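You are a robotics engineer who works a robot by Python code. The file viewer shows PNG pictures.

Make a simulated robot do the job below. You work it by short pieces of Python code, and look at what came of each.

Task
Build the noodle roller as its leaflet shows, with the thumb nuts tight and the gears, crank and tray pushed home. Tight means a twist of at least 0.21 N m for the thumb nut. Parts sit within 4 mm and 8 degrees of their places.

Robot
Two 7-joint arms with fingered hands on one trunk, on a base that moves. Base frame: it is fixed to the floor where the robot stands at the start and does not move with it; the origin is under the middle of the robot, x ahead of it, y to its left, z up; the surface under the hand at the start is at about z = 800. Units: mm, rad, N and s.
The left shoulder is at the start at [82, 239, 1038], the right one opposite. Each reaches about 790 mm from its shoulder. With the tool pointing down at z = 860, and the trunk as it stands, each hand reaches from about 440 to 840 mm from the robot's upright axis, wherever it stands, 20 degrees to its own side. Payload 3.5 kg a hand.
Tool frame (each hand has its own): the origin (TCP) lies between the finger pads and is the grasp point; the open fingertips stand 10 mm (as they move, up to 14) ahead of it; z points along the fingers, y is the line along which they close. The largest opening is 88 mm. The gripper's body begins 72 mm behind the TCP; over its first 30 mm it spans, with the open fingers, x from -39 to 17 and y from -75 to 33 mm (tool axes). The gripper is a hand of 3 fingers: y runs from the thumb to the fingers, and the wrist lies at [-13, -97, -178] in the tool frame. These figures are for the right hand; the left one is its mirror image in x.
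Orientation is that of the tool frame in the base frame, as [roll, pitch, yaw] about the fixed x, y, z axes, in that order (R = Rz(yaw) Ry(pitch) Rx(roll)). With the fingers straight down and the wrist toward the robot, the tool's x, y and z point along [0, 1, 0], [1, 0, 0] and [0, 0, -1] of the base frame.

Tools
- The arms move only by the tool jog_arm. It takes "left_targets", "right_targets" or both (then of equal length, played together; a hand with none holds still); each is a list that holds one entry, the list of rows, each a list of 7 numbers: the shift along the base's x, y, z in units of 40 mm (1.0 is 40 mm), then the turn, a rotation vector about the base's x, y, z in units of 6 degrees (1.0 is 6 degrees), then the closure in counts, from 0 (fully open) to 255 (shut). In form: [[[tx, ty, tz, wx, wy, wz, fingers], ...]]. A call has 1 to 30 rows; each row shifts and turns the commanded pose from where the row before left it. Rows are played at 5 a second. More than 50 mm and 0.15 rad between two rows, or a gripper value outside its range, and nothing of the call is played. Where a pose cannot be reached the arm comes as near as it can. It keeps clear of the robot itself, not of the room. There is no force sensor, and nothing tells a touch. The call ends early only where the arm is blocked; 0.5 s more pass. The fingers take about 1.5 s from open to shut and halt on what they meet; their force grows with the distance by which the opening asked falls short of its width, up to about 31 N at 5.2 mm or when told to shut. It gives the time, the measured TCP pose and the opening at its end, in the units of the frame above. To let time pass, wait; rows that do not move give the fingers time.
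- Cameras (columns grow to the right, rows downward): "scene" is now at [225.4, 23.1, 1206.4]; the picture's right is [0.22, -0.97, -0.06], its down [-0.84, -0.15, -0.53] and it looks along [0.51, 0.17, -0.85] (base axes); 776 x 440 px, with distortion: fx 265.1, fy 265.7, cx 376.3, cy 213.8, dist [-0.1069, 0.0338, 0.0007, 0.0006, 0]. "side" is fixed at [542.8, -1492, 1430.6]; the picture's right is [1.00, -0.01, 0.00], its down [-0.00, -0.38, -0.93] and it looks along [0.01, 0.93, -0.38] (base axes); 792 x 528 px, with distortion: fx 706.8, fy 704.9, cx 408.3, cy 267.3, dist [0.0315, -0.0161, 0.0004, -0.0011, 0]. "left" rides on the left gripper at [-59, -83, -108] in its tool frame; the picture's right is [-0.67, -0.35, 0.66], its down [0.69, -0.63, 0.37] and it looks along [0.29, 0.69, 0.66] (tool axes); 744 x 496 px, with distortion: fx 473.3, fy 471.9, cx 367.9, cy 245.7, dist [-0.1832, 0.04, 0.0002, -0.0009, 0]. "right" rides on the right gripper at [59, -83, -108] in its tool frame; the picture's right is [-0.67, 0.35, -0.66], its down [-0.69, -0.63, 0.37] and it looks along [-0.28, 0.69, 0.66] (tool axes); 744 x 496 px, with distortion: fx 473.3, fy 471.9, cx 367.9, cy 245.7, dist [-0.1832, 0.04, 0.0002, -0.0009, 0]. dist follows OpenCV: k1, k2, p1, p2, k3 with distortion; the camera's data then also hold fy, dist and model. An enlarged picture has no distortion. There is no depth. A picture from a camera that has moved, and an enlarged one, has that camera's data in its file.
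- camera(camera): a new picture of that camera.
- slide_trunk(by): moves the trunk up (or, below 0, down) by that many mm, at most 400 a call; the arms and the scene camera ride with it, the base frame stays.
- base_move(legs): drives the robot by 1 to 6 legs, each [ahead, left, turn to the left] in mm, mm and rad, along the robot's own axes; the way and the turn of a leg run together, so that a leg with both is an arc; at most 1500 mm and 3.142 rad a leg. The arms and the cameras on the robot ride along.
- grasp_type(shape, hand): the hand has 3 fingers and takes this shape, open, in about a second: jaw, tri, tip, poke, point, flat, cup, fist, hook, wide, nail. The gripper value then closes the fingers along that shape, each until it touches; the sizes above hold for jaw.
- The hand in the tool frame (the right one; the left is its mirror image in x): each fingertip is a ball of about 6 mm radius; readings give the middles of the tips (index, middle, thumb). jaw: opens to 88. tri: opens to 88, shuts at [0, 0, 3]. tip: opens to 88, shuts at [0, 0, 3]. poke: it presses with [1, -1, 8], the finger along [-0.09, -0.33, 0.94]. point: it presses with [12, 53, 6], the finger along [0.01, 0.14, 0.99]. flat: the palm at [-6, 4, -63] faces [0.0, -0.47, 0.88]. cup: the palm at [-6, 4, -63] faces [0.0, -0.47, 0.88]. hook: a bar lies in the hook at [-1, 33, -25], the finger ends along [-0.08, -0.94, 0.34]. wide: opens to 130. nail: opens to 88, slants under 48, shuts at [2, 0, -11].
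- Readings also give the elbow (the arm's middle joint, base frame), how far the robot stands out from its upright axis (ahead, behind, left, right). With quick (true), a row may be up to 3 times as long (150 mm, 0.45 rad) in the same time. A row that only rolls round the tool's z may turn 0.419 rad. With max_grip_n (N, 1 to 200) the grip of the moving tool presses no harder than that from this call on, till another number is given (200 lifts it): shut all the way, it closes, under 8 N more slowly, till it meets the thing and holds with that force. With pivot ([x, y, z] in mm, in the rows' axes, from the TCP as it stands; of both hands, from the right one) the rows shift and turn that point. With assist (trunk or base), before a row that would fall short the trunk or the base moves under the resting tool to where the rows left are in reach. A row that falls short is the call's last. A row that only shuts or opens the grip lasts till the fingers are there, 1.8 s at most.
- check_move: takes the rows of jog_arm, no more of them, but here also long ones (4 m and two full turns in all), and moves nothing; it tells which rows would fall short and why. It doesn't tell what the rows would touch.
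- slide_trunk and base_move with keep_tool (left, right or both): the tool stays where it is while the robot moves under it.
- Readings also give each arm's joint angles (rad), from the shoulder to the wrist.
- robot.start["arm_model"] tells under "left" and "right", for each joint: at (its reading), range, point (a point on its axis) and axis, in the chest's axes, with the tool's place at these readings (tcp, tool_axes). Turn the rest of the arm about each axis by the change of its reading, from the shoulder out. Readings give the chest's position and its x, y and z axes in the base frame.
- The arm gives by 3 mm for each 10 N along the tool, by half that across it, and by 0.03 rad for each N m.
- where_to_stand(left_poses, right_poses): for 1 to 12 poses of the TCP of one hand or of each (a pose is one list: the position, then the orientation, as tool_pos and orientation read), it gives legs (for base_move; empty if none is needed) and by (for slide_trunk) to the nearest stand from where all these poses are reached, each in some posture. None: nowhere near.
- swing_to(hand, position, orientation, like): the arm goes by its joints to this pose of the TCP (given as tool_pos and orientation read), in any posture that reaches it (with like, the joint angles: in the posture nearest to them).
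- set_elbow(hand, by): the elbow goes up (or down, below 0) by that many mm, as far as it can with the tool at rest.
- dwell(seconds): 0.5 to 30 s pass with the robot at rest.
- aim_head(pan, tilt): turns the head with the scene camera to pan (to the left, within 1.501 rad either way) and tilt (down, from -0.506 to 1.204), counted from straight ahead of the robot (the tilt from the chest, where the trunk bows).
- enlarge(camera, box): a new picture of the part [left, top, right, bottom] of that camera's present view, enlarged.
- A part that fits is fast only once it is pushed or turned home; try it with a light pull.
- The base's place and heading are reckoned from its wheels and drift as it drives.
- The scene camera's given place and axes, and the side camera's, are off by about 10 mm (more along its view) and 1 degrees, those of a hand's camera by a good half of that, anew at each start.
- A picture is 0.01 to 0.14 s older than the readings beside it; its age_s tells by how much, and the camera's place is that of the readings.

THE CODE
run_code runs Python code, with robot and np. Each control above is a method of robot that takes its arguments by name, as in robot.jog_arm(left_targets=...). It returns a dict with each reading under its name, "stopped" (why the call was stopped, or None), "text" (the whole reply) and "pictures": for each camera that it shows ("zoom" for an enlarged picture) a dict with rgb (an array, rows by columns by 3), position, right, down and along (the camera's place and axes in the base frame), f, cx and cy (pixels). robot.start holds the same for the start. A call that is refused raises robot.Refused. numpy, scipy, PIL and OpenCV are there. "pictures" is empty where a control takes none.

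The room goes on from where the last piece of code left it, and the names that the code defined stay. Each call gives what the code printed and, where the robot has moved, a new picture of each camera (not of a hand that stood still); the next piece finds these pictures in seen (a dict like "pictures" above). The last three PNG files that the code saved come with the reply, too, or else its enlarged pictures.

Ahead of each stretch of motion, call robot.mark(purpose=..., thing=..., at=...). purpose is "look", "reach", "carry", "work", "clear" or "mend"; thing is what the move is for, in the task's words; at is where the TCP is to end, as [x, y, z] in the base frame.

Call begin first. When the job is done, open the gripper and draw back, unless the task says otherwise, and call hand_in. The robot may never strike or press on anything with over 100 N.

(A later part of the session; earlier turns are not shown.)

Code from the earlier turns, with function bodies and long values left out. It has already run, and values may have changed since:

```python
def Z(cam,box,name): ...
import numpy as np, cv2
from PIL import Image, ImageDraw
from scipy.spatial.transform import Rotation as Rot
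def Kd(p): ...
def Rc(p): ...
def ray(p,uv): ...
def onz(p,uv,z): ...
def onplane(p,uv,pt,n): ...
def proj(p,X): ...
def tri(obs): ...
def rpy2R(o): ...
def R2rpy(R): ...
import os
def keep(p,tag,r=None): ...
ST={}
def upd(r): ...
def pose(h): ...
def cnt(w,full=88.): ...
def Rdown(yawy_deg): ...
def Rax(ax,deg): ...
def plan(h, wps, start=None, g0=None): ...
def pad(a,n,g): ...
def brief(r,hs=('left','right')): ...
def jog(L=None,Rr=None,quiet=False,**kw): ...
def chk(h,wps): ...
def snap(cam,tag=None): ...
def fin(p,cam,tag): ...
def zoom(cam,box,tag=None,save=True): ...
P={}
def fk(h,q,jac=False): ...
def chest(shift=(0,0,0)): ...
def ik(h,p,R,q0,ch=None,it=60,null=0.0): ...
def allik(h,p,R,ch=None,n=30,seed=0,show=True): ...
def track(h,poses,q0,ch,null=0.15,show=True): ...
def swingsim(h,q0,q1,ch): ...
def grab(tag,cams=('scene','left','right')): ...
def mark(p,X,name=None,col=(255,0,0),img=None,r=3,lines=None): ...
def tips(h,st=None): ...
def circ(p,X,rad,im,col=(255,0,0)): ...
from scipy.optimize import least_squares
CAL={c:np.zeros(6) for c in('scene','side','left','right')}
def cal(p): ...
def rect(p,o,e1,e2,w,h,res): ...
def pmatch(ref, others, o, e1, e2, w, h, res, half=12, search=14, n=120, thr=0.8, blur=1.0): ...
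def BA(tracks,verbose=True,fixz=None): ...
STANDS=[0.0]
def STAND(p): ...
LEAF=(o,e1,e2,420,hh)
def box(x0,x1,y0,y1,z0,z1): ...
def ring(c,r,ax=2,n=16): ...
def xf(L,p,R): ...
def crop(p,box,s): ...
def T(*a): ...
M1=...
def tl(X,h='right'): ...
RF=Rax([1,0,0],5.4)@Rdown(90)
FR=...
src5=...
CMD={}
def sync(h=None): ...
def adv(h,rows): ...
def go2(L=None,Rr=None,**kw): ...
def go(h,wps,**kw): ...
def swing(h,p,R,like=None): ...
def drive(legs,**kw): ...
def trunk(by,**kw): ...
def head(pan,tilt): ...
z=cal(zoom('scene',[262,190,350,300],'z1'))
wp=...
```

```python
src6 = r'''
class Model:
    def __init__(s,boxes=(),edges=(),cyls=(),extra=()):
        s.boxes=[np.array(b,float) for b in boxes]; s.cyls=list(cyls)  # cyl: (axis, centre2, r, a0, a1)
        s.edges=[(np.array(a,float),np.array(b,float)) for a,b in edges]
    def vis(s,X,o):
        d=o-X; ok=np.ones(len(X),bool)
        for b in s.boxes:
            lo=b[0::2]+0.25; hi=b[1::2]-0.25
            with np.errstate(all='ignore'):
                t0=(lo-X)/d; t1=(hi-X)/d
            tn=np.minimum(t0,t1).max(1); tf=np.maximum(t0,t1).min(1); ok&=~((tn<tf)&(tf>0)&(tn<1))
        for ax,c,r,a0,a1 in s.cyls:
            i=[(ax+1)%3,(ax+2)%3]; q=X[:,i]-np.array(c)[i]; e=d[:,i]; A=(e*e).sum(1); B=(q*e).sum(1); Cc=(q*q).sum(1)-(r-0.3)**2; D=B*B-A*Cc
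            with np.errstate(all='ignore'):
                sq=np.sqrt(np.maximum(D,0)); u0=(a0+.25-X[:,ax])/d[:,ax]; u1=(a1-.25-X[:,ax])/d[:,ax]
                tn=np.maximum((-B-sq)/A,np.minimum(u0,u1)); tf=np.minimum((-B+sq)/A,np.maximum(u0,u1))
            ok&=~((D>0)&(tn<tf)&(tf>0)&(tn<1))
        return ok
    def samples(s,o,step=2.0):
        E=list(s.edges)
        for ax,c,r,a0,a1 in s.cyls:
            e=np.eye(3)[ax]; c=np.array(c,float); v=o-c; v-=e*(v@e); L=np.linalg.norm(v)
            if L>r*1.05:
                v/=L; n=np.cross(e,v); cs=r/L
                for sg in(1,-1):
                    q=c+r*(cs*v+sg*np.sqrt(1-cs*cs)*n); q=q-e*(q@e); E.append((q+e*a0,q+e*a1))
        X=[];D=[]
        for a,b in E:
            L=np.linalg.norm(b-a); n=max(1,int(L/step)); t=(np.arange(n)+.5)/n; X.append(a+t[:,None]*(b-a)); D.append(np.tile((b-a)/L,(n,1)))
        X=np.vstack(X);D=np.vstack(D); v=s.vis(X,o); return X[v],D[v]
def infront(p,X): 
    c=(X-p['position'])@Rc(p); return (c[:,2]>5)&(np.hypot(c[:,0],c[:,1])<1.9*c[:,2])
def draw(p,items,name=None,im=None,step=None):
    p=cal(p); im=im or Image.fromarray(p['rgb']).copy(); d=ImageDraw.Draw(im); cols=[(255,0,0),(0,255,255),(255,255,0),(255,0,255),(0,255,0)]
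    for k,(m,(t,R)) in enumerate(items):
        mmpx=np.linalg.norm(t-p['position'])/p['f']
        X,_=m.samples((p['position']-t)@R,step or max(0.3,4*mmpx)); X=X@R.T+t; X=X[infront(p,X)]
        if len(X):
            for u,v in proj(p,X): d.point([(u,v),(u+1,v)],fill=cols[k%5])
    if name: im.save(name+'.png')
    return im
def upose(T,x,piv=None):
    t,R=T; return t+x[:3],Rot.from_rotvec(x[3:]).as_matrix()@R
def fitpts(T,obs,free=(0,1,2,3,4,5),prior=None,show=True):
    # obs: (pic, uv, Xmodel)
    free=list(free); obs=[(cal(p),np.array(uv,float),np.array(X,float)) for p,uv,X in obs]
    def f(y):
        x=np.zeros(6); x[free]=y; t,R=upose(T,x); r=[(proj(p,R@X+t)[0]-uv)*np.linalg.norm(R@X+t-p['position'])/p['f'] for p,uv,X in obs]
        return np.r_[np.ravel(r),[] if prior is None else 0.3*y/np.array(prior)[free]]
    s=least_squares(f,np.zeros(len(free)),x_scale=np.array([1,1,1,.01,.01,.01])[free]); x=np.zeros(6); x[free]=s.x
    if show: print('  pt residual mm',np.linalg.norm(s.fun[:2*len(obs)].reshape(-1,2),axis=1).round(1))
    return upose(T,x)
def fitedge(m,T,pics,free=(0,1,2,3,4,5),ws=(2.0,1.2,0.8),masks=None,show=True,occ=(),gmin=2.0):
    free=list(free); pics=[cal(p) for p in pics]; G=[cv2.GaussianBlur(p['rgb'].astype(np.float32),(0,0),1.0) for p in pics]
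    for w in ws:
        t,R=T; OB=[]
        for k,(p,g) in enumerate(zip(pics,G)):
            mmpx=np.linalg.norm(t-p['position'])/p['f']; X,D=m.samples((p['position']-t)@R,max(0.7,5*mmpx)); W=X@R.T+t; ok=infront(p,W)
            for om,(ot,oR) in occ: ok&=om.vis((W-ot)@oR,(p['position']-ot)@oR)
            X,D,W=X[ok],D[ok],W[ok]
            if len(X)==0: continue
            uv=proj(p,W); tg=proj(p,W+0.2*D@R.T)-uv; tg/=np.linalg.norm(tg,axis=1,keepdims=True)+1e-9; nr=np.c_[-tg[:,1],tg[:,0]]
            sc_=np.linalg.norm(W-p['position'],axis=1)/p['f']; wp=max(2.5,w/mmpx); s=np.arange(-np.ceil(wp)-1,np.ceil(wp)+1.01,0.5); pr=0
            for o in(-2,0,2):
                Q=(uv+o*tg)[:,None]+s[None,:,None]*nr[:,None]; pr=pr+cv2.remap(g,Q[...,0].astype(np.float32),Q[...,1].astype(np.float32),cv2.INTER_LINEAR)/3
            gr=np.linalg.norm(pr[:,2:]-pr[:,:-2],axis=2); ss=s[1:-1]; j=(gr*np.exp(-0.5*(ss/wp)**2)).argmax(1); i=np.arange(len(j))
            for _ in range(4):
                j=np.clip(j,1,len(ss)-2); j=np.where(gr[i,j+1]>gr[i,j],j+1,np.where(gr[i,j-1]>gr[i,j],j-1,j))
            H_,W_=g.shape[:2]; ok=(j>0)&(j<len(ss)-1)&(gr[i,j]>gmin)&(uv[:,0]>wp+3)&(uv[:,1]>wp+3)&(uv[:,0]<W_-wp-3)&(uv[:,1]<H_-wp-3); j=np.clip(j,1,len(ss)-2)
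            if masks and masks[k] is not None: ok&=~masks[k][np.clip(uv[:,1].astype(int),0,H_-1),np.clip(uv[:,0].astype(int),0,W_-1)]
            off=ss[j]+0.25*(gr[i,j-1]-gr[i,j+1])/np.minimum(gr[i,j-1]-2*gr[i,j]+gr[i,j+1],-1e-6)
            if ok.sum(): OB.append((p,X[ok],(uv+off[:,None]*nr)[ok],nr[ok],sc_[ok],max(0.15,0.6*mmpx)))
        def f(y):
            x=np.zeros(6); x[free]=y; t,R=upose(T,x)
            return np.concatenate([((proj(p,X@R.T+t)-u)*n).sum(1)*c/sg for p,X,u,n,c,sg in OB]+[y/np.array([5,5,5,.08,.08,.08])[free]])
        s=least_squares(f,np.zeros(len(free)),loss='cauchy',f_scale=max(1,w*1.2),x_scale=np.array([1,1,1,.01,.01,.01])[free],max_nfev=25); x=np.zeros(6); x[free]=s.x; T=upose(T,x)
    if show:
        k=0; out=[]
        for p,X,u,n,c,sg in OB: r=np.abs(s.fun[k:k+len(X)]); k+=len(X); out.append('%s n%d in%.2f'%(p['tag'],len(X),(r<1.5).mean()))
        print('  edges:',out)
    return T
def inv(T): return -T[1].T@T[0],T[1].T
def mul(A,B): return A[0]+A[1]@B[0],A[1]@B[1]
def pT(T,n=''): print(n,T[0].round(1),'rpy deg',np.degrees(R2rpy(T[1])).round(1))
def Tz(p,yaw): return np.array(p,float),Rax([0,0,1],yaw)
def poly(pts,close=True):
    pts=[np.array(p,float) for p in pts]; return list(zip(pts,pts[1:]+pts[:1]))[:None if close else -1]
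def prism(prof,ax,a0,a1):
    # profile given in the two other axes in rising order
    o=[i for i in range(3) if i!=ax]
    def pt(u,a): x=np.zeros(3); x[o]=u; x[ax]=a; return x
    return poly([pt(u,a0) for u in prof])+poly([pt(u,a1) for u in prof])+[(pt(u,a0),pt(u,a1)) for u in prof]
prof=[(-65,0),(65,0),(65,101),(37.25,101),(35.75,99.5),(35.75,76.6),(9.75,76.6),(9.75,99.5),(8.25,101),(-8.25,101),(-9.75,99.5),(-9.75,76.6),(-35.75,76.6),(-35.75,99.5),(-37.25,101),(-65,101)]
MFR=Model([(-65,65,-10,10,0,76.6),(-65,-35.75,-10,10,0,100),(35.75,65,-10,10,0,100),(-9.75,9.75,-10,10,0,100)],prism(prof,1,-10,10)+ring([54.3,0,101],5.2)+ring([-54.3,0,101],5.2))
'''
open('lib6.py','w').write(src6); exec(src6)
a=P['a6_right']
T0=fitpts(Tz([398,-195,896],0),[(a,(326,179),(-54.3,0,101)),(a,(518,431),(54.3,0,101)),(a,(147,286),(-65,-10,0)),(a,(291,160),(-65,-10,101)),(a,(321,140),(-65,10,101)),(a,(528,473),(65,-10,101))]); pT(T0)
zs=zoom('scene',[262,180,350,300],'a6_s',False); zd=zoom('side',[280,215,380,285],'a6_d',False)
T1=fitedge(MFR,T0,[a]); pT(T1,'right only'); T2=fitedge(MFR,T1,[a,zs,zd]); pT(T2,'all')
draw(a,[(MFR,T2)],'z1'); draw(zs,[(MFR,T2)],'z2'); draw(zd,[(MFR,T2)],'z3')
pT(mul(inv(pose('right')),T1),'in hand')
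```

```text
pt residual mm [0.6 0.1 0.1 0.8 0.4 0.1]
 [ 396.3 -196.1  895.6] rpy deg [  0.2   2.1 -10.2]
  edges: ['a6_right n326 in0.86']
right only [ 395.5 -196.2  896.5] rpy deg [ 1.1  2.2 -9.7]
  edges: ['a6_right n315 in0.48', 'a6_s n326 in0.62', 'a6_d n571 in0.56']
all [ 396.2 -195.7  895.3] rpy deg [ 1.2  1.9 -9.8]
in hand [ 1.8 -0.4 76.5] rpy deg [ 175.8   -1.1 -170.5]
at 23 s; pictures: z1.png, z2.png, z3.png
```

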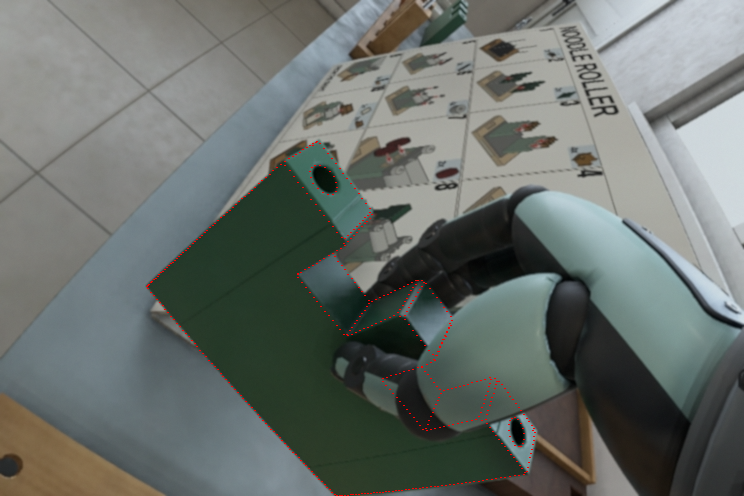

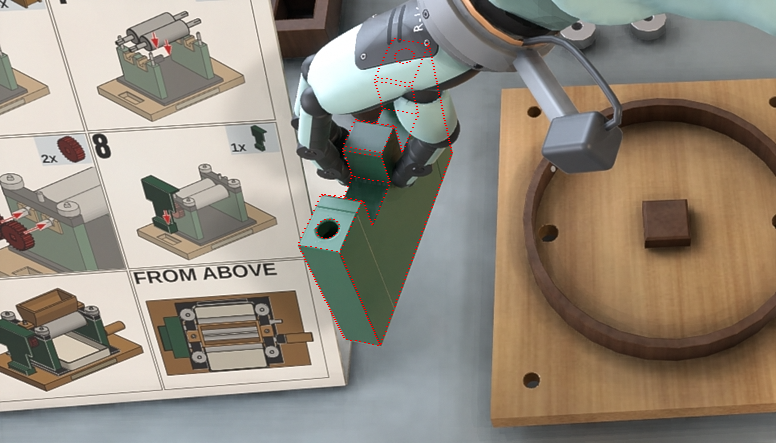

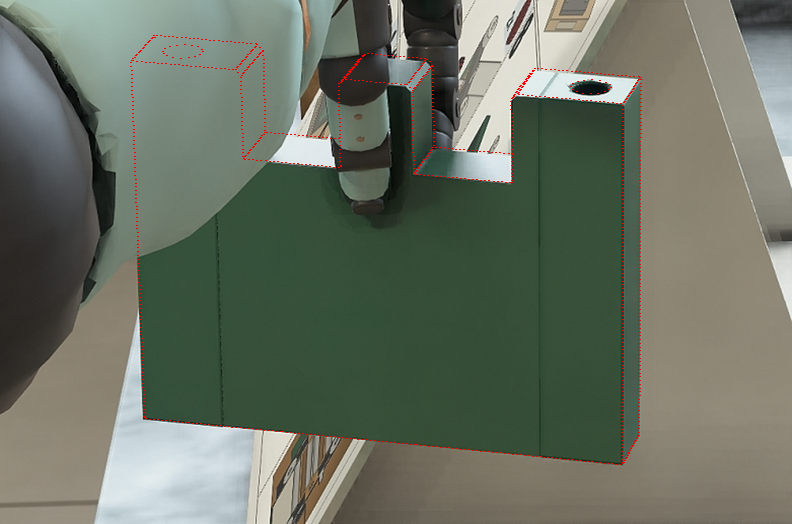

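```python
HF=mul(inv(pose('right')),T1)
Rz=lambda d: Rax([0,0,1],d)
go('right',[dict(p=[400,-330,1110],v=38),dict(p=[420,-730,1170],R=Rz(-10)@RF,v=45)])
print(ST['right_fingertips'])
a=snap('right','a7_right'); T1=fitedge(MFR,mul(pose('right'),HF),[a],ws=(4,2,1)); HF=mul(inv(pose('right')),T1); pT(HF,'in hand'); pT(T1)
ch=chest()
ql,e,m,el=ik('left',[470,-400,1100],Rdown(-39),[1.46,0.23,-1.28,1.37,1.09,-1.12,0.96],ch,null=0.3);print(ql,e,m)
swingsim('left',ST['left_joint angles'],ql,ch)
```

```text
right p [ 419.2 -709.1 1166.2] y [0.173 0.98  0.102] z [ 0.015  0.101 -0.995] w 18.4 q [ 0.72  1.34  0.01  1.59  2.86 -2.19 -0.08] elb [ 174. -861. 1175.]
t 26.7 base [1.2, -342.2, 0.007] chest [-1.1, -344.3, 1198.7]
   right meas-cmd [-0.8 20.9 -3.8] [ 0.5   0.09 -0.  ]
[[4.4, 20.2, 4.1], [-13.0, 16.1, 3.0], [1.9, -7.0, -0.5]]
  edges: ['a7_right n298 in0.87']
in hand [-3.3 -1.4 77.6] rpy deg [ 175.     1.9 -167.3]
 [ 423.4 -703.2 1088.9] rpy deg [  0.7  -0.4 -22.8]
[ 1.652  0.637 -1.16   1.778  1.627 -1.457  1.283] 1.8986255008552728e-13 0.7353755898531491
  0.00 tcp [ 297.  102. 1219.] wrist [ 200.  114. 1396.] elb [ -36.  187. 1249.] z [ 0.  0. -1.]
  0.12 tcp [ 317.  119. 1184.] wrist [ 209.  153. 1353.] elb [ -27.  192. 1194.] z [ 0.06 -0.18 -0.98]
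  0.25 tcp [ 356.  106. 1144.] wrist [ 244.  168. 1301.] elb [   7.  191. 1141.] z [ 0.08 -0.36 -0.93]
  0.38 tcp [ 408.   55. 1111.] wrist [ 301.  147. 1257.] elb [  64.  180. 1099.] z [ 0.05 -0.5  -0.86]
  0.50 tcp [ 459.  -31. 1096.] wrist [ 368.   87. 1234.] elb [ 137.  156. 1078.] z [-0.03 -0.58 -0.82]
  0.62 tcp [ 491. -139. 1098.] wrist [ 422.   -8. 1236.] elb [ 213.  118. 1085.] z [-0.13 -0.56 -0.82]
  0.75 tcp [ 497. -250. 1106.] wrist [ 446. -122. 1255.] elb [ 281.   69. 1118.] z [-0.19 -0.45 -0.87]
  0.88 tcp [ 483. -342. 1107.] wrist [ 435. -236. 1273.] elb [ 329.   12. 1175.] z [-0.16 -0.25 -0.96]
  1.00 tcp [ 470. -400. 1100.] wrist [ 403. -329. 1278.] elb [ 349.  -49. 1246.] z [ 0. -0. -1.]
at 27 s; pictures: scene, right, side
```

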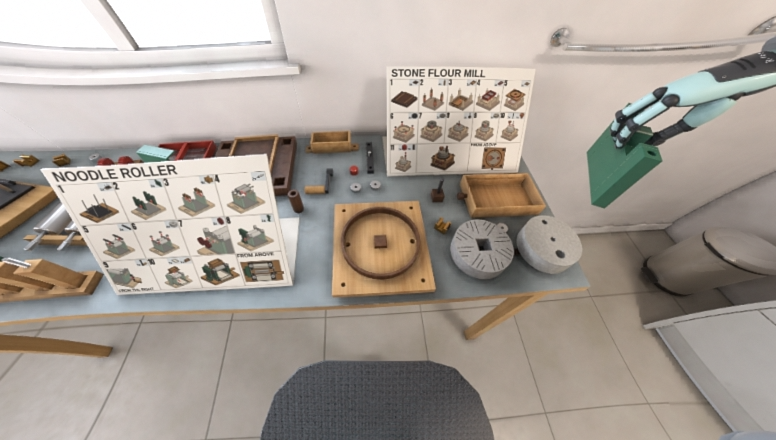

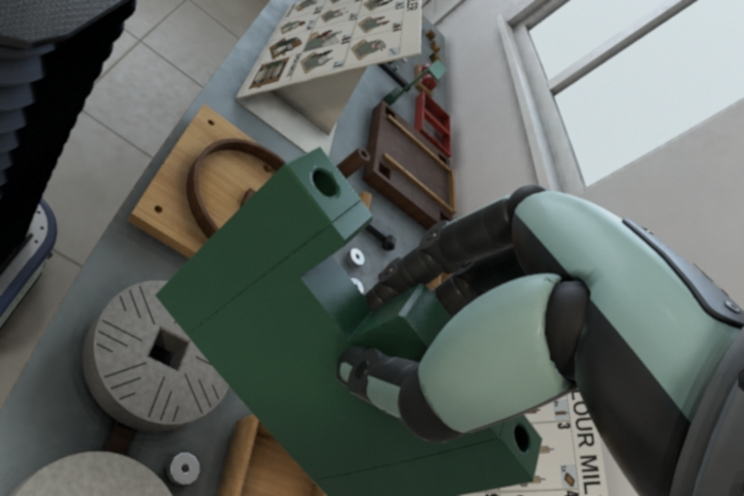

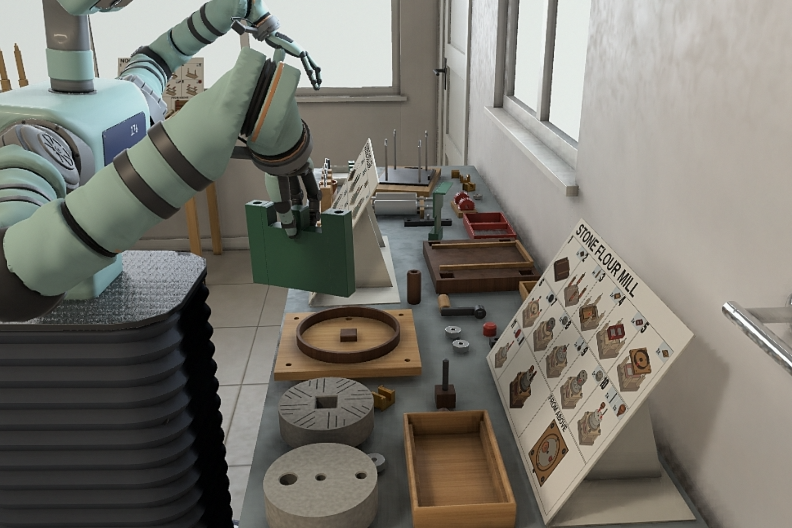

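```python
sync('right')
for tgt in ([400,-400,1170],[430,-420,1190]):
    ql,e,m,el=ik('left',tgt,Rdown(-45),[1.46,0.23,-1.28,1.37,1.09,-1.12,0.96],ch,null=0.3);print(ql,e,m)
    swingsim('left',ST['left_joint angles'],ql,ch)
track('left',[([506,-512,808],Rdown(-39))],ql,ch)
```

```text
[ 1.842  0.736 -1.135  1.95   1.853 -1.487  1.344] 2.6645352591003757e-14 0.5630863544852391
  0.00 tcp [ 297.  102. 1219.] wrist [ 200.  114. 1396.] elb [ -36.  187. 1249.] z [ 0.  0. -1.]
  0.12 tcp [ 317.  104. 1191.] wrist [ 209.  143. 1359.] elb [ -22.  193. 1196.] z [ 0.06 -0.18 -0.98]
  0.25 tcp [ 354.   78. 1164.] wrist [ 242.  149. 1318.] elb [  17.  193. 1146.] z [ 0.08 -0.36 -0.93]
  0.38 tcp [ 400.   19. 1150.] wrist [ 295.  122. 1290.] elb [  78.  182. 1112.] z [ 0.05 -0.51 -0.86]
  0.50 tcp [ 439.  -68. 1153.] wrist [ 351.   61. 1283.] elb [ 152.  159. 1101.] z [-0.03 -0.58 -0.82]
  0.62 tcp [ 455. -171. 1168.] wrist [ 392.  -29. 1298.] elb [ 227.  123. 1119.] z [-0.13 -0.55 -0.82]
  0.75 tcp [ 445. -272. 1182.] wrist [ 402. -135. 1324.] elb [ 289.   76. 1164.] z [-0.18 -0.44 -0.88]
  0.88 tcp [ 420. -353. 1182.] wrist [ 380. -238. 1345.] elb [ 327.   20. 1231.] z [-0.15 -0.24 -0.96]
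  1.00 tcp [ 400. -400. 1170.] wrist [ 340. -322. 1348.] elb [ 333.  -38. 1310.] z [ 0. -0. -1.]
[ 1.848  0.646 -1.09   1.763  1.887 -1.538  1.248] 3.449061096984636e-13 0.7503748993186385
  0.00 tcp [ 297.  102. 1219.] wrist [ 200.  114. 1396.] elb [ -36.  187. 1249.] z [ 0.  0. -1.]
  0.12 tcp [ 317.  113. 1193.] wrist [ 207.  152. 1359.] elb [ -24.  193. 1193.] z [ 0.07 -0.19 -0.98]
  0.25 tcp [ 355.   94. 1164.] wrist [ 241.  166. 1316.] elb [  15.  191. 1140.] z [ 0.1  -0.39 -0.92]
  0.38 tcp [ 407.   39. 1147.] wrist [ 299.  145. 1282.] elb [  78.  179. 1102.] z [ 0.06 -0.54 -0.84]
  0.50 tcp [ 454.  -49. 1149.] wrist [ 366.   85. 1274.] elb [ 156.  153. 1090.] z [-0.03 -0.62 -0.79]
  0.62 tcp [ 479. -159. 1167.] wrist [ 417.  -11. 1292.] elb [ 234.  113. 1108.] z [-0.14 -0.59 -0.79]
  0.75 tcp [ 475. -270. 1187.] wrist [ 435. -127. 1325.] elb [ 298.   61. 1156.] z [-0.21 -0.47 -0.86]
  0.88 tcp [ 451. -362. 1194.] wrist [ 414. -244. 1356.] elb [ 336.   -0. 1226.] z [-0.17 -0.26 -0.95]
  1.00 tcp [ 430. -420. 1190.] wrist [ 370. -342. 1368.] elb [ 340.  -64. 1306.] z [ 0. -0. -1.]
left worst marg 0.38 err 0.0 q [ 1.26 -0.02 -1.37  0.89  1.   -0.88  0.96] elb [ 309. -200. 1074.]
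at 27 s; pictures: none, as the robot has not moved
```

```python
robot.mark(purpose='reach',thing='bushing on the right',at=[506,-512,808])
r=upd(robot.grasp_type(shape='tip',hand='left')); print(ST['left_fingertips'],ST['left_width'])
r=swing('left',[430,-420,1190],Rdown(-45),ql)
grab('a8',('left','right'))
wp=[dict(p=[490,-500,960],R=Rdown(-39),g=cnt(44),v=42),dict(p=[503,-514,865],v=30)]
r=chk('left',wp)
if 'every row' in r['text']: go('left',wp)
print(ST['left_fingertips'],ST['right_fingertips'])
grab('a9',('left','right','scene'))
a=P['a9_right']; T1=fitedge(MFR,mul(pose('right'),HF),[a],ws=(3,2,1)); HF=mul(inv(pose('right')),T1); pT(HF,'in hand')
```

```text
[[-0.6, 48.4, 0.9], [6.5, -3.5, -35.0], [-0.2, -50.5, 1.5]] 85.8
left p [ 429.6 -419.9 1191.9] y [ 0.706 -0.708 -0.003] z [-0.     0.003 -1.   ] w 85.8 q [ 1.86  0.65 -1.09  1.78  1.89 -1.54  1.27] elb [ 340.  -62. 1311.]
t 32.4 base [1.1, -342.2, 0.007] chest [0.2, -345.7, 1199.2]
left 4 rows: every row is in reach
left fingertips at the last pose, as now bent (base frame): [[541.0, -544.0, 861.0], [505.0, -507.0, 902.0], [464.0, -483.0, 862.0]]
left p [ 502.7 -514.4  863. ] y [ 0.78  -0.626 -0.004] z [-0.002  0.003 -1.   ] w 43.2 q [ 1.39  0.08 -1.41  1.11  1.11 -1.01  1.12] elb [ 335. -180. 1114.]
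t 35.6 base [1.2, -342.2, 0.007] chest [1.4, -346.1, 1198.6]
   left meas-cmd [-0.3 -0.4 -2. ] [0.17 0.12 0.28]
[[0.2, 26.5, 2.6], [6.7, -3.2, -38.4], [0.0, -29.2, 1.7]] [[2.3, 18.7, 3.4], [-9.5, 19.1, 4.5], [-5.4, -7.6, -1.8]]
  edges: ['a9_right n184 in0.51']
in hand [-6.7 -2.4 79.3] rpy deg [ 174.     3.9 -164.1]
at 36 s; pictures: scene, left, side
```

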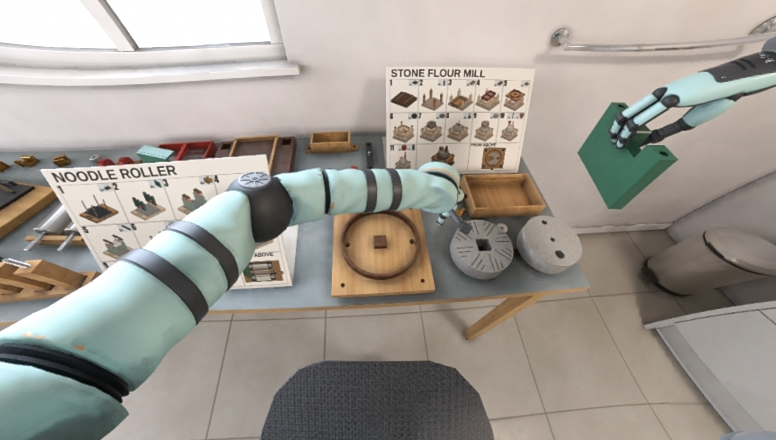

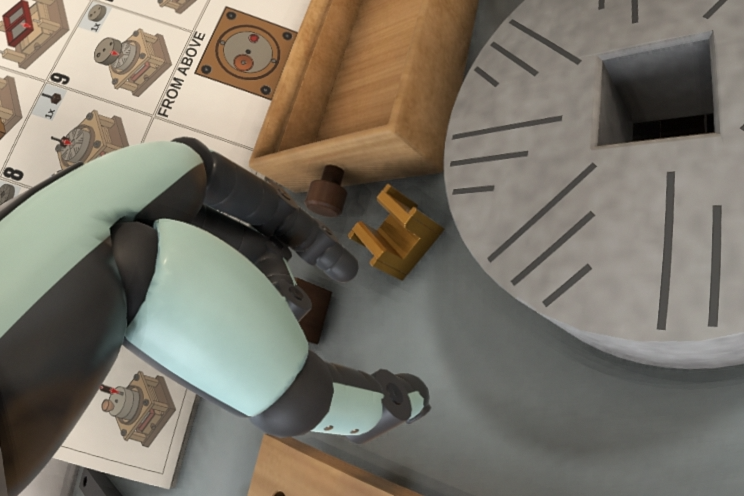

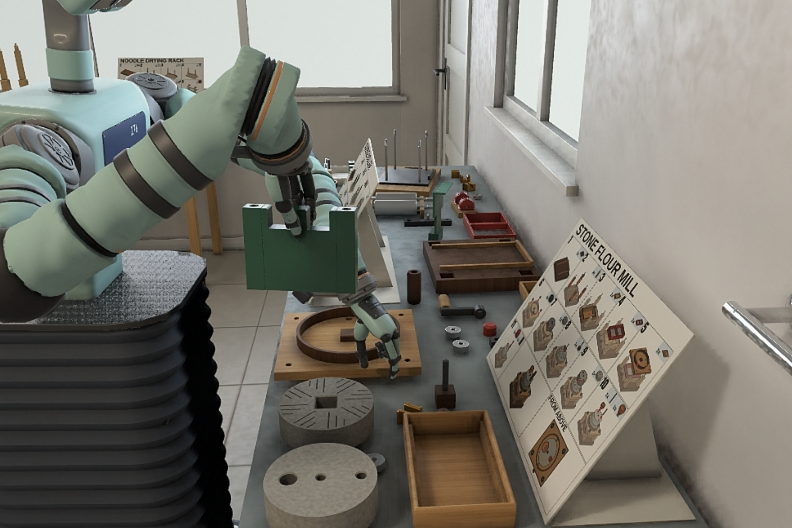

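```python
zd=zoom('side',[230,165,370,300],'a9_d'); zs=zoom('scene',[570,80,720,215],'a9_s')
for k in('a8_right','a9_right'): Image.fromarray(P[k]['rgb']).save(k+'.png')
Image.fromarray(np.vstack([P['a8_right']['rgb'],P['a9_right']['rgb']])).save('z1.png')
os.remove('a8_right.png'); os.remove('a9_right.png')
print(P['a8_right']['st']['right_fingertips'],P['a8_right']['st']['right_width'],ST['right_width'])
```

```text
[[2.9, 19.8, 3.0], [-15.4, 17.4, 3.1], [-2.7, -6.9, 0.6]] 18.2 18.2
at 36 s; pictures: a9_d.png, a9_s.png, z1.png
```

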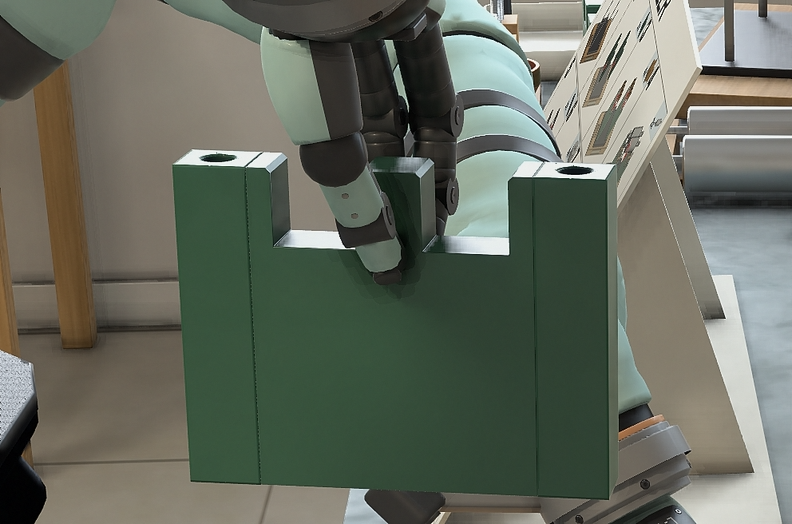

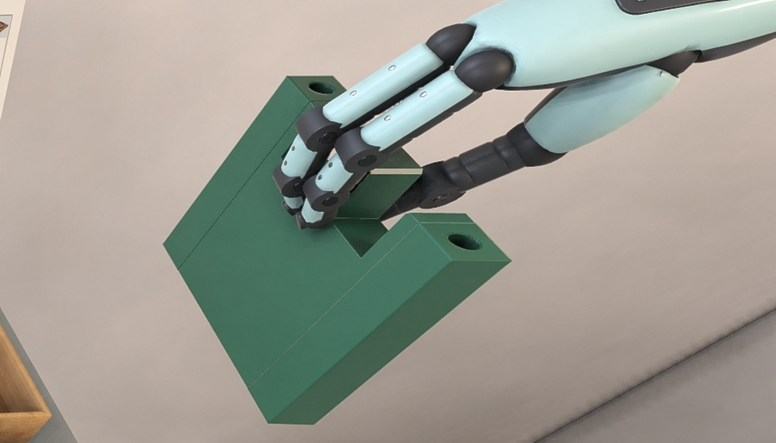

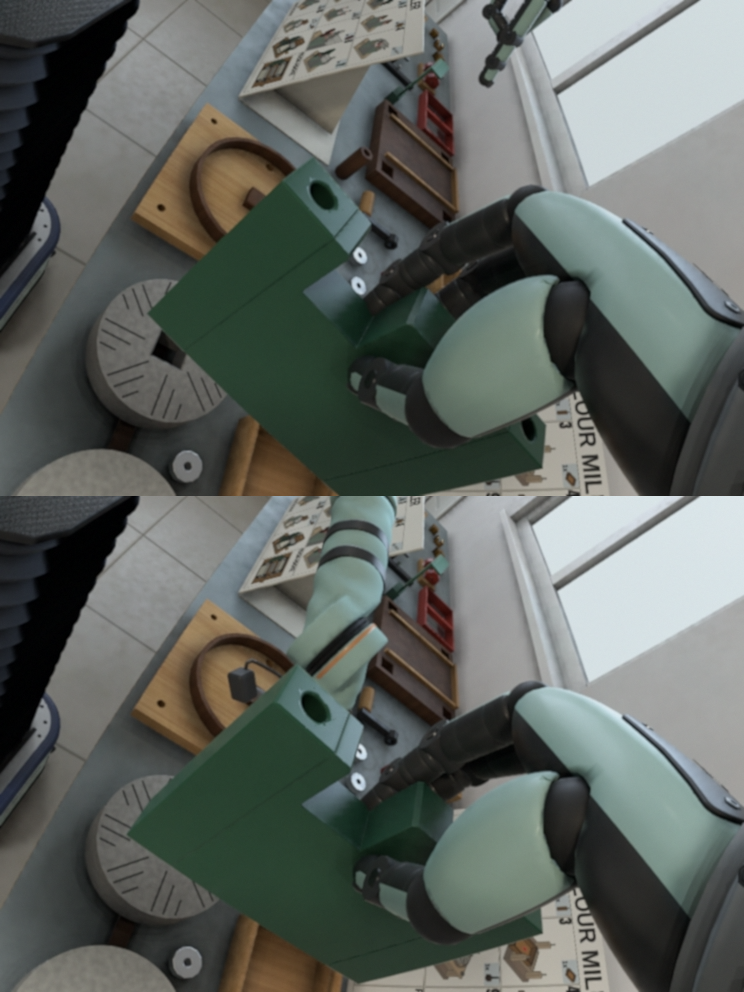

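```python
a=P['a9_right']; zs=P['a9_s']; zd=P['a9_d']
T0=fitpts(T1,[(a,(314,211),(-54.3,0,101)),(a,(129,337),(-65,-10,0)),(a,(272,190),(-65,-10,101)),(a,(303,167),(-65,10,101)),(a,(541,436),(65,-10,101)),(a,(360,485),(65,-10,0))])
T1=fitedge(MFR,T0,[a]); HF9=mul(inv(a['R']),T1); pT(HF9,'a9 in hand'); pT(T1)
T2=fitedge(MFR,T1,[zs,zd]); pT(T2,'scene+side')
a=P['a8_right']; T8=fitedge(MFR,mul(a['R'],HF),[a],ws=(4,3,2,1)); HF8=mul(inv(a['R']),T8); pT(HF8,'a8 in hand')
for k,Hh in(('a5_right',None),('a6_right',None),('a7_right',None),('a8_right',HF8),('a9_right',HF9)):
    a=P[k]
    if Hh is None:
        init={'a5_right':Tz([398,-187.4,795.6],0),'a6_right':Tz([396,-196,896],-10),'a7_right':Tz([423.4,-703.2,1088.9],-22.8)}[k]
        Hh=mul(inv(a['R']),fitedge(MFR,init,[a],ws=(4,3,2,1),show=False))
    ft=np.array(a['st']['right_fingertips']); print(k,a['t'],((ft-Hh[0])@Hh[1]).round(1).tolist())
HF=HF9
```

```text
pt residual mm [1.3 0.8 2.9 1.7 1.  1. ]
  edges: ['a9_right n353 in0.86']
a9 in hand [-5.5 -6.1 77.9] rpy deg [170.9  -1.2 175. ]
 [ 424.  -708.9 1087.6] rpy deg [-3.7  0.9 -4.9]
  edges: ['a9_s n281 in0.68', 'a9_d n685 in0.66']
scene+side [ 422.5 -710.7 1087.3] rpy deg [-3.7  0.7 -4.7]
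  edges: ['a8_right n227 in0.64']
a8 in hand [-7.6 -2.6 82.2] rpy deg [ 172.2    2.2 -170.4]
a5_right 21.7 [[-6.1, 13.3, 72.8], [8.3, 13.6, 72.2], [-3.4, -12.3, 74.5]]
a6_right 23.4 [[-7.8, 14.2, 75.1], [8.0, 13.5, 73.7], [-2.4, -12.1, 76.0]]
a7_right 26.7 [[-9.8, 12.9, 75.2], [8.1, 12.6, 75.7], [-1.3, -13.4, 77.3]]
a8_right 32.4 [[-11.0, 9.4, 81.7], [7.4, 10.2, 81.0], [-0.9, -16.0, 80.2]]
a9_right 35.6 [[-7.2, 13.2, 77.5], [4.6, 12.7, 76.5], [-1.9, -14.1, 78.5]]
at 36 s; pictures: none, as the robot has not moved
```

```python
MA=onz(cal(P['a1_scene']),(387,176),795.6); MB=onz(cal(P['a1_scene']),(519,171),795.6); MC,_=tri([(cal(P['a1_scene']),(387,67)),(cal(P['a1_side']),(582,220))])
e1=(MB-MA)/np.linalg.norm(MB-MA); e2=MA-MC; e2-=e1*(e2@e1); hh=np.linalg.norm(e2); e2/=hh; MILL=(MA-e2*hh,e1,e2,np.linalg.norm(MB-MA),hh)
TRb=pmatch(P['z4'],[P[k] for k in('a1_right','sd_mill','sc2','a8_left','a9_left','a7_right')],*MILL,1.0,half=13,search=15,thr=0.7,blur=1.5,n=90)
TRa=pmatch(P['a1_left'],[P[k] for k in('s0_scene','sc1','sc2','a2_right','a3_right','a4_right','a5_right','a6_right','a7_right','a3_zl','a3_zr','s0_right')],*LEAF,1.0,half=14,search=25,thr=0.7,blur=1.5,n=70)
TR=TRa+TRb+list(M1.values())
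C_,X,n=BA(TR); CAL.update(C_)
zoom('left',[310,160,470,300],'a9_b'); zoom('side',[335,300,430,415],'a9_h'); Image.fromarray(P['a8_left']['rgb']).save('z1.png')
```

```text
match z4 a1_right 34 24
  match z4 sd_mill 25 18
  match z4 sc2 65 59
  match z4 a8_left 50 41
  match z4 a9_left 17 15
  match z4 a7_right 17 8
  match a1_left s0_scene 67 63
  match a1_left sc1 24 23
  match a1_left sc2 27 26
  match a1_left a2_right 64 58
  match a1_left a3_right 65 60
  match a1_left a4_right 61 53
  match a1_left a5_right 44 39
  match a1_left a6_right 55 44
  match a1_left a7_right 41 23
  match a1_left a3_zl 61 59
  match a1_left a3_zr 53 53
  match a1_left s0_right 12 10
scene [-7.6 -4.9  0.1] [-0.51  0.74 -0.4 ] +- [0.6 1.3 1.1] [0.07 0.08 0.07]
side [ 0.5 -4.6  3.4] [-0.05 -0.19 -0.16] +- [4.8 3.9 2.8] [0.17 0.21 0.15]
left [ 5.   3.1 -4. ] [-0.21  0.16  0.53] +- [1.3 1.2 1.1] [0.12 0.11 0.08]
right [ -2.3  -6.6 -12.2] [ 0.45 -0.21  0.29] +- [1.3 0.8 1. ] [0.07 0.07 0.07]
stands [1, 0] [[-0.0, -0.0, -0.0], [-1.6879, 1.1312, 0.0033]]
views [('a1_left', 66, 0.1, 0.4), ('s0_scene', 63, 0.1, 0.5), ('a2_right', 68, 0.2, 1.4), ('a3_right', 69, 0.2, 1.4), ('a4_right', 53, 0.1, 1.1), ('a6_right', 44, 0.2, 1.2), ('a7_right', 31, 0.2, 0.7), ('a3_zl', 122, 0.2, 0.5), ('s0_right', 10, 0.3, 1.0), ('sc1', 23, 0.2, 0.3), ('a5_right', 39, 0.2, 0.7), ('sc2', 85, 0.1, 0.6), ('z4', 83, 0.1, 0.7), ('sd_mill', 29, 0.1, 0.0), ('a1_right', 24, 0.1, 1.0), ('a9_left', 15, 0.1, 0.7), ('a8_left', 41, 0.1, 0.5)]
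at 36 s; pictures: a9_b.png, a9_h.png, z1.png
```

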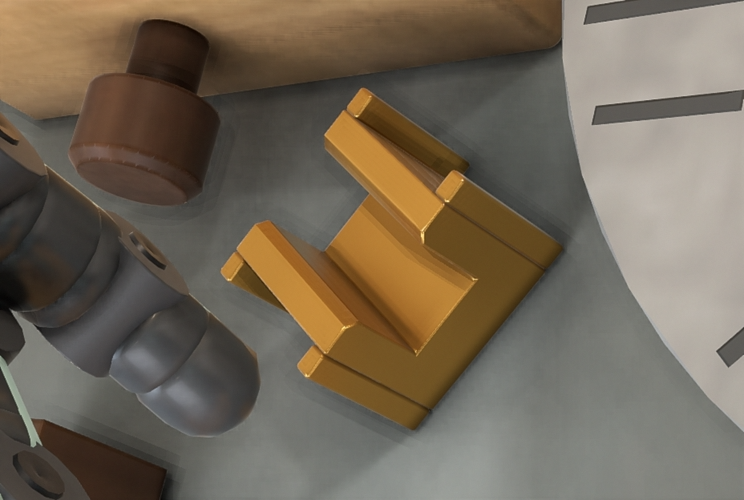

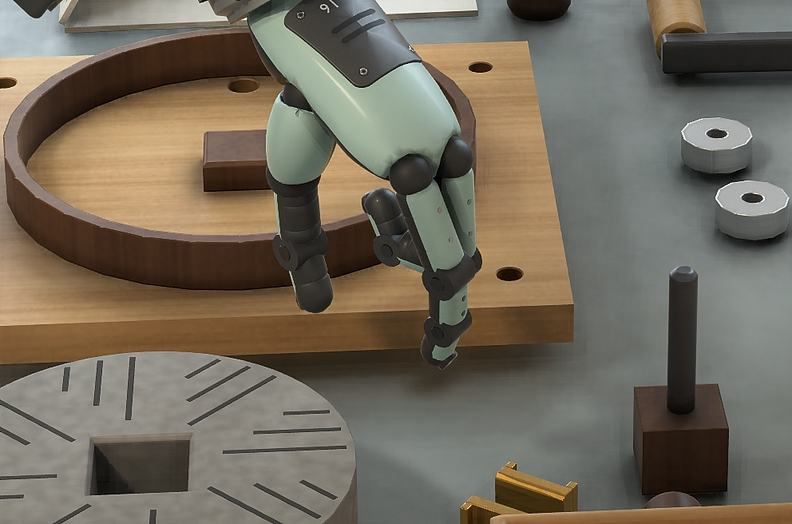

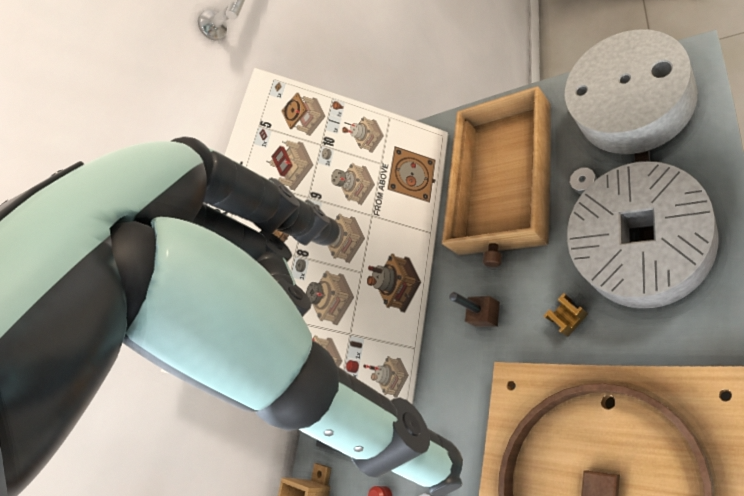

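```python
b=cal(P['a9_b'])
print(onz(b,(415,429),795.6),onz(b,(563,247),795.6))
print('a8',onz(cal(P['a8_left']),(565,313),808))
print('a9 side',onz(cal(P['a9_h']),(520,500),815))
print('a1 scene',onz(cal(P['a1_scene']),(444,225),808))
zoom('side',[360,370,440,430],'z1'); zoom('scene',[420,190,490,240],'z2')
Image.fromarray(P['a9_left']['rgb']).save('z3.png')
```

```text
[ 551.549 -543.311  795.6  ] [ 534.729 -571.76   795.6  ]
a8 [ 510.179 -518.214  808.   ]
a9 side [ 552.017 -555.776  815.   ]
a1 scene [ 511.978 -518.842  808.   ]
at 36 s; pictures: z1.png, z2.png, z3.png
```

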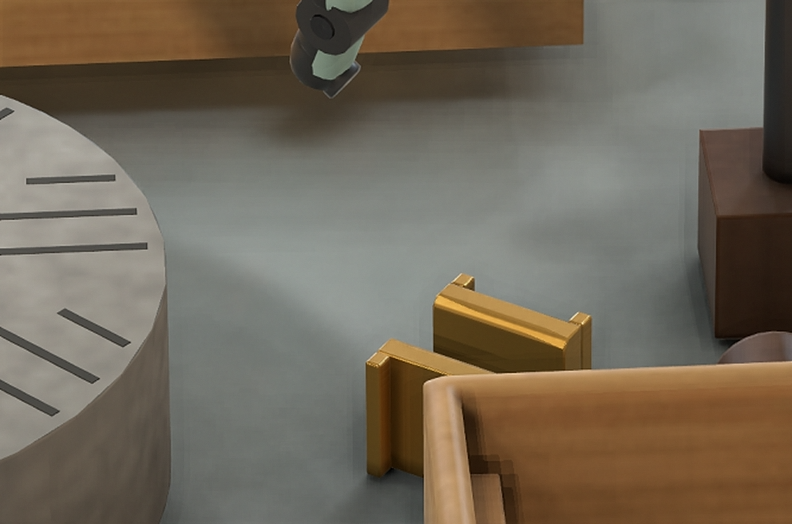

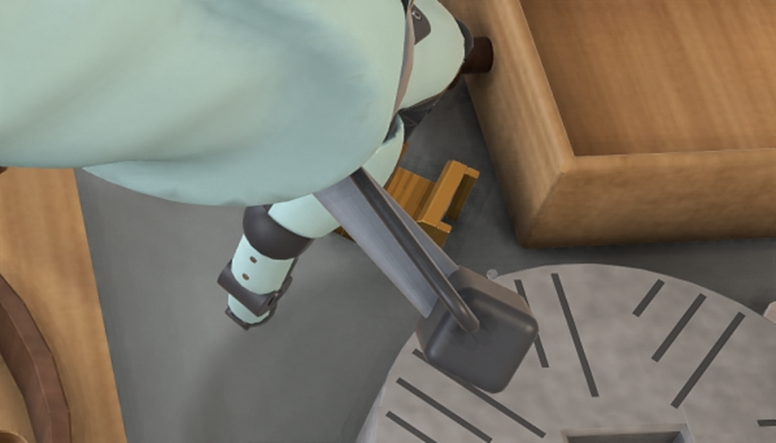

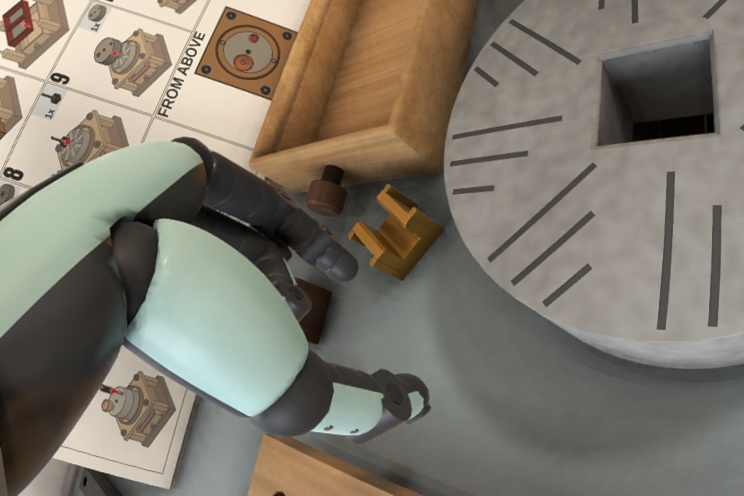

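```python
zs=zoom('side',[390,388,430,422],'a9_bs',False)
def mkbush(L=13.5,W=12.5,F=16,Hh=24,U=6.5,fl=10,ft=3):
    # x across, y along the axis
    prof=[(-W,0),(W,0),(W,Hh),(U+1.5,Hh),(U,Hh-1.5),(U,fl),(-U,fl),(-U,Hh-1.5),(-U-1.5,Hh),(-W,Hh)]
    bx=[(-W,W,-L,L,0,fl),(-W,-U,-L,L,0,Hh-1),(U,W,-L,L,0,Hh-1)]; E=prism(prof,1,-L,L)
    for sx in(1,-1):
        for sy in(1,-1):
            b=(*sorted((sx*W,sx*F)),*sorted((sy*L,sy*(L-ft))),0,Hh); bx.append(b); E+=box(*b)
    return Model(bx,E)
b=P['a9_b']
def f(x):
    t,R=Tz(x[:3],x[3]); L,F,Hh,U,fl,W=x[4:]
    ob=[((415,429),(-F,-L,0)),((563,247),(F,-L,0)),((463,179),(F,-L,Hh)),((309,378),(-F,-L,Hh)),((416,354),(-U,-L,fl)),((476,281),(U,-L,fl)),((221,272),(-F,L,Hh)),((362,88),(F,L,Hh)),((432,411),(-W,-L,0)),((545,270),(W,-L,0)),((369,193),(U,L,fl))]
    r=[(proj(cal(b),R@np.array(X)+t)[0]-uv)/7 for uv,X in ob]
    return np.r_[np.ravel(r),(x[2]-795.6)*3]
s=least_squares(f,[554,-564,795.6,-120,13.5,16,24,6.5,10,12.5]); print(s.x.round(2),np.abs(s.fun).max())
MB_=mkbush()
TB=fitedge(MB_,Tz(s.x[:3],s.x[3]),[b,zs],free=(0,1,2,5)); pT(TB)
draw(b,[(MB_,TB)],'z1'); draw(zs,[(MB_,TB)],'z2')
A8,A9=cal(P['a8_left']),cal(P['a9_left'])
print('drawer top corners',tri([(A8,(549,231)),(A9,(417,153))]),tri([(A8,(443,243)),(A9,(250,160))]))
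print('knob',tri([(A8,(492,258)),(A9,(325,201))]),'drawer bottom',onz(A9,(442,172),795.6))
```

```text
[ 555.04 -564.16  795.6  -119.96   13.75   16.57   23.2     6.02    9.78   12.72] 0.7825146474855355
  edges: ['a9_b n870 in0.61', 'a9_bs n339 in0.43']
 [ 552.8 -563.6  797.6] rpy deg [   0.     0.  -121.4]
drawer top corners (array([ 528.665, -597.708,  834.829]), [5.6, 5.6]) (array([ 663.455, -595.035,  841.297]), [1.3, 1.3])
knob (array([ 603.684, -578.396,  818.788]), [1.4, 1.4]) drawer bottom [ 546.229 -603.55   795.6  ]
at 36 s; pictures: z1.png, z2.png
```

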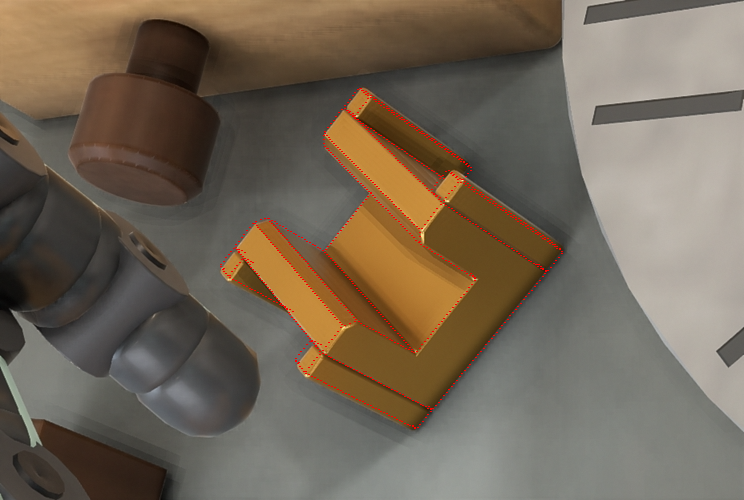

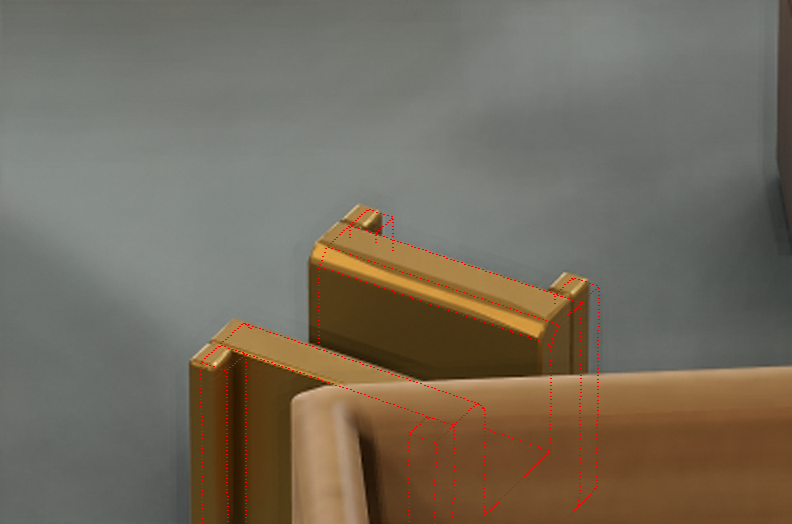

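```python
MB_=mkbush(13.5,12.5,16.3,23,6,9.7,3)
h_=cal(P['a9_h']); p,R=pose('left')
zl=zoom('left',[190,130,450,450],'a9_f')
for nme,uv,x in [('DIP hub',(435,331),-6.5),('PIP hub',(438,282),-7),('tip bottom',(441,369),0),('tip inner',(420,352),0),('nail',(457,355),0),('DIP outer',(472,322),5),('PIP outer',(478,275),5),('thumb bottom',(318,312),0),('thumb inner',(333,297),0),('IP hub',(286,251),-8)]:
    print(nme,tl(onplane(h_,uv,p+R[:,0]*x,R[:,0]),'left').round(1))
zl=cal(zl); circ(zl,tips('left'),6,mark(zl,tips('left'))).save('z1.png'); circ(h_,tips('left'),6,mark(h_,tips('left'))).save('z2.png')
os.remove('a9_f.png')
```

```text
DIP hub [-6.5 31.5 -8.6]
PIP hub [ -7.   33.4 -28.5]
tip bottom [-0.  28.6 10.6]
tip inner [-0.  19.3  7.4]
nail [ 0.  35.8  2.3]
DIP outer [ 5.  38.3 -9.3]
PIP outer [  5.   40.9 -28.5]
thumb bottom [ -0.  -27.7   8.8]
thumb inner [  0.  -20.4   0.1]
IP hub [ -8.  -34.8 -16.7]
at 36 s; pictures: z1.png, z2.png
```

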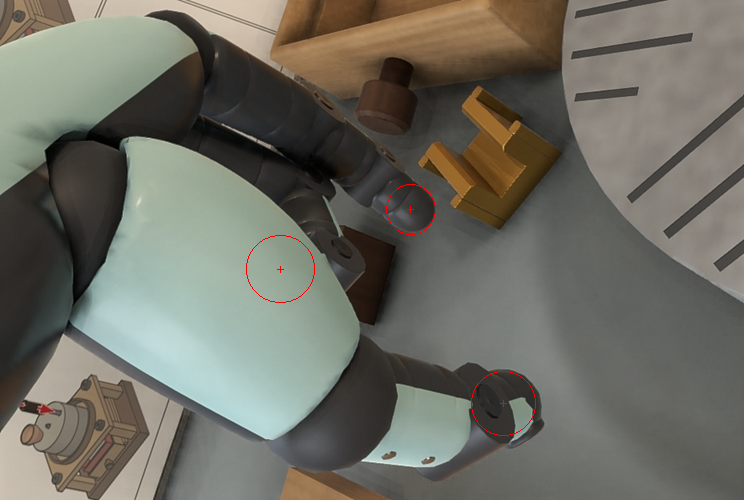

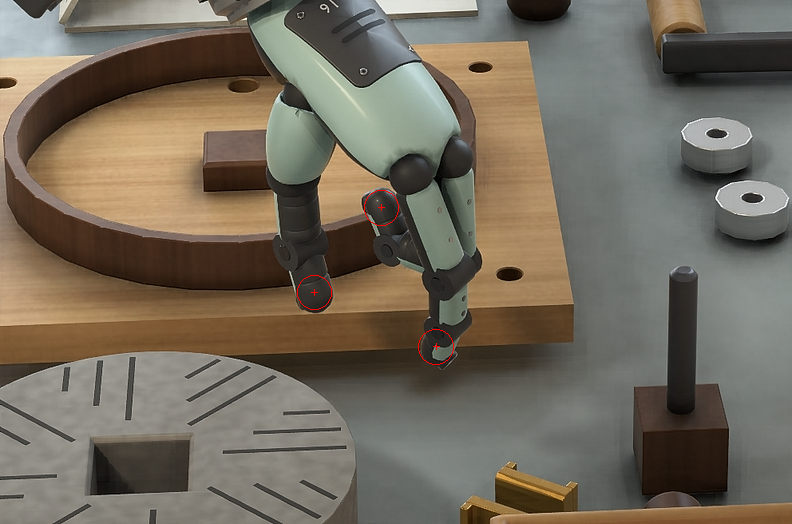

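```python
RB=Rdown(-31.2); pB=np.array([553,-563.6,810.5])+10*RB[:,0]; print(pB,RB[:,0])
r=chk('left',[dict(p=pB+[0,0,45],R=RB),dict(p=pB)])
for sh,pit in(((0,-345,1199),5.1),((0,-445,1199),5.1),((30,-345,1120),11),((0,-420,1199),5.1)):
    q,e,m,el=ik('left',pB,RB,ST['left_joint angles'],(np.array(sh,float),Rax([0,1,0],pit)),null=0.2); print(sh,q.round(2),round(e,1),round(m,2),el.round())
```

```text
[ 558.18  -555.046  810.5  ] [0.518 0.855 0.   ]
left 2 rows: left hand would fall short: row 1, 2 (row 1: the arm is stretched; short by 12.0 mm and 0.017 rad; the last pose is in reach with the trunk moved by -150.0 mm; with assist the robot looks for a place from which the rows are in reach)
left fingertips at the last pose, as now bent (base frame): [[581.0, -569.0, 810.0], [559.0, -547.0, 851.0], [534.0, -539.0, 810.0]]
(0, -345, 1199) [ 1.37 -0.38 -1.57  0.05  1.49 -0.66  0.58] 58.2 0.02 [ 259. -301. 1089.]
(0, -445, 1199) [ 1.23  0.08 -1.29  0.87  0.99 -0.9   0.95] 0.0 0.48 [ 319. -272. 1073.]
(30, -345, 1120) [ 1.56 -0.09 -1.3   0.77  1.14 -1.06  1.1 ] 0.0 0.31 [ 346. -247. 1043.]
(0, -420, 1199) [ 1.27 -0.02 -1.3   0.72  1.02 -0.85  0.91] 0.0 0.38 [ 313. -280. 1078.]
at 36 s; pictures: scene, side
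```

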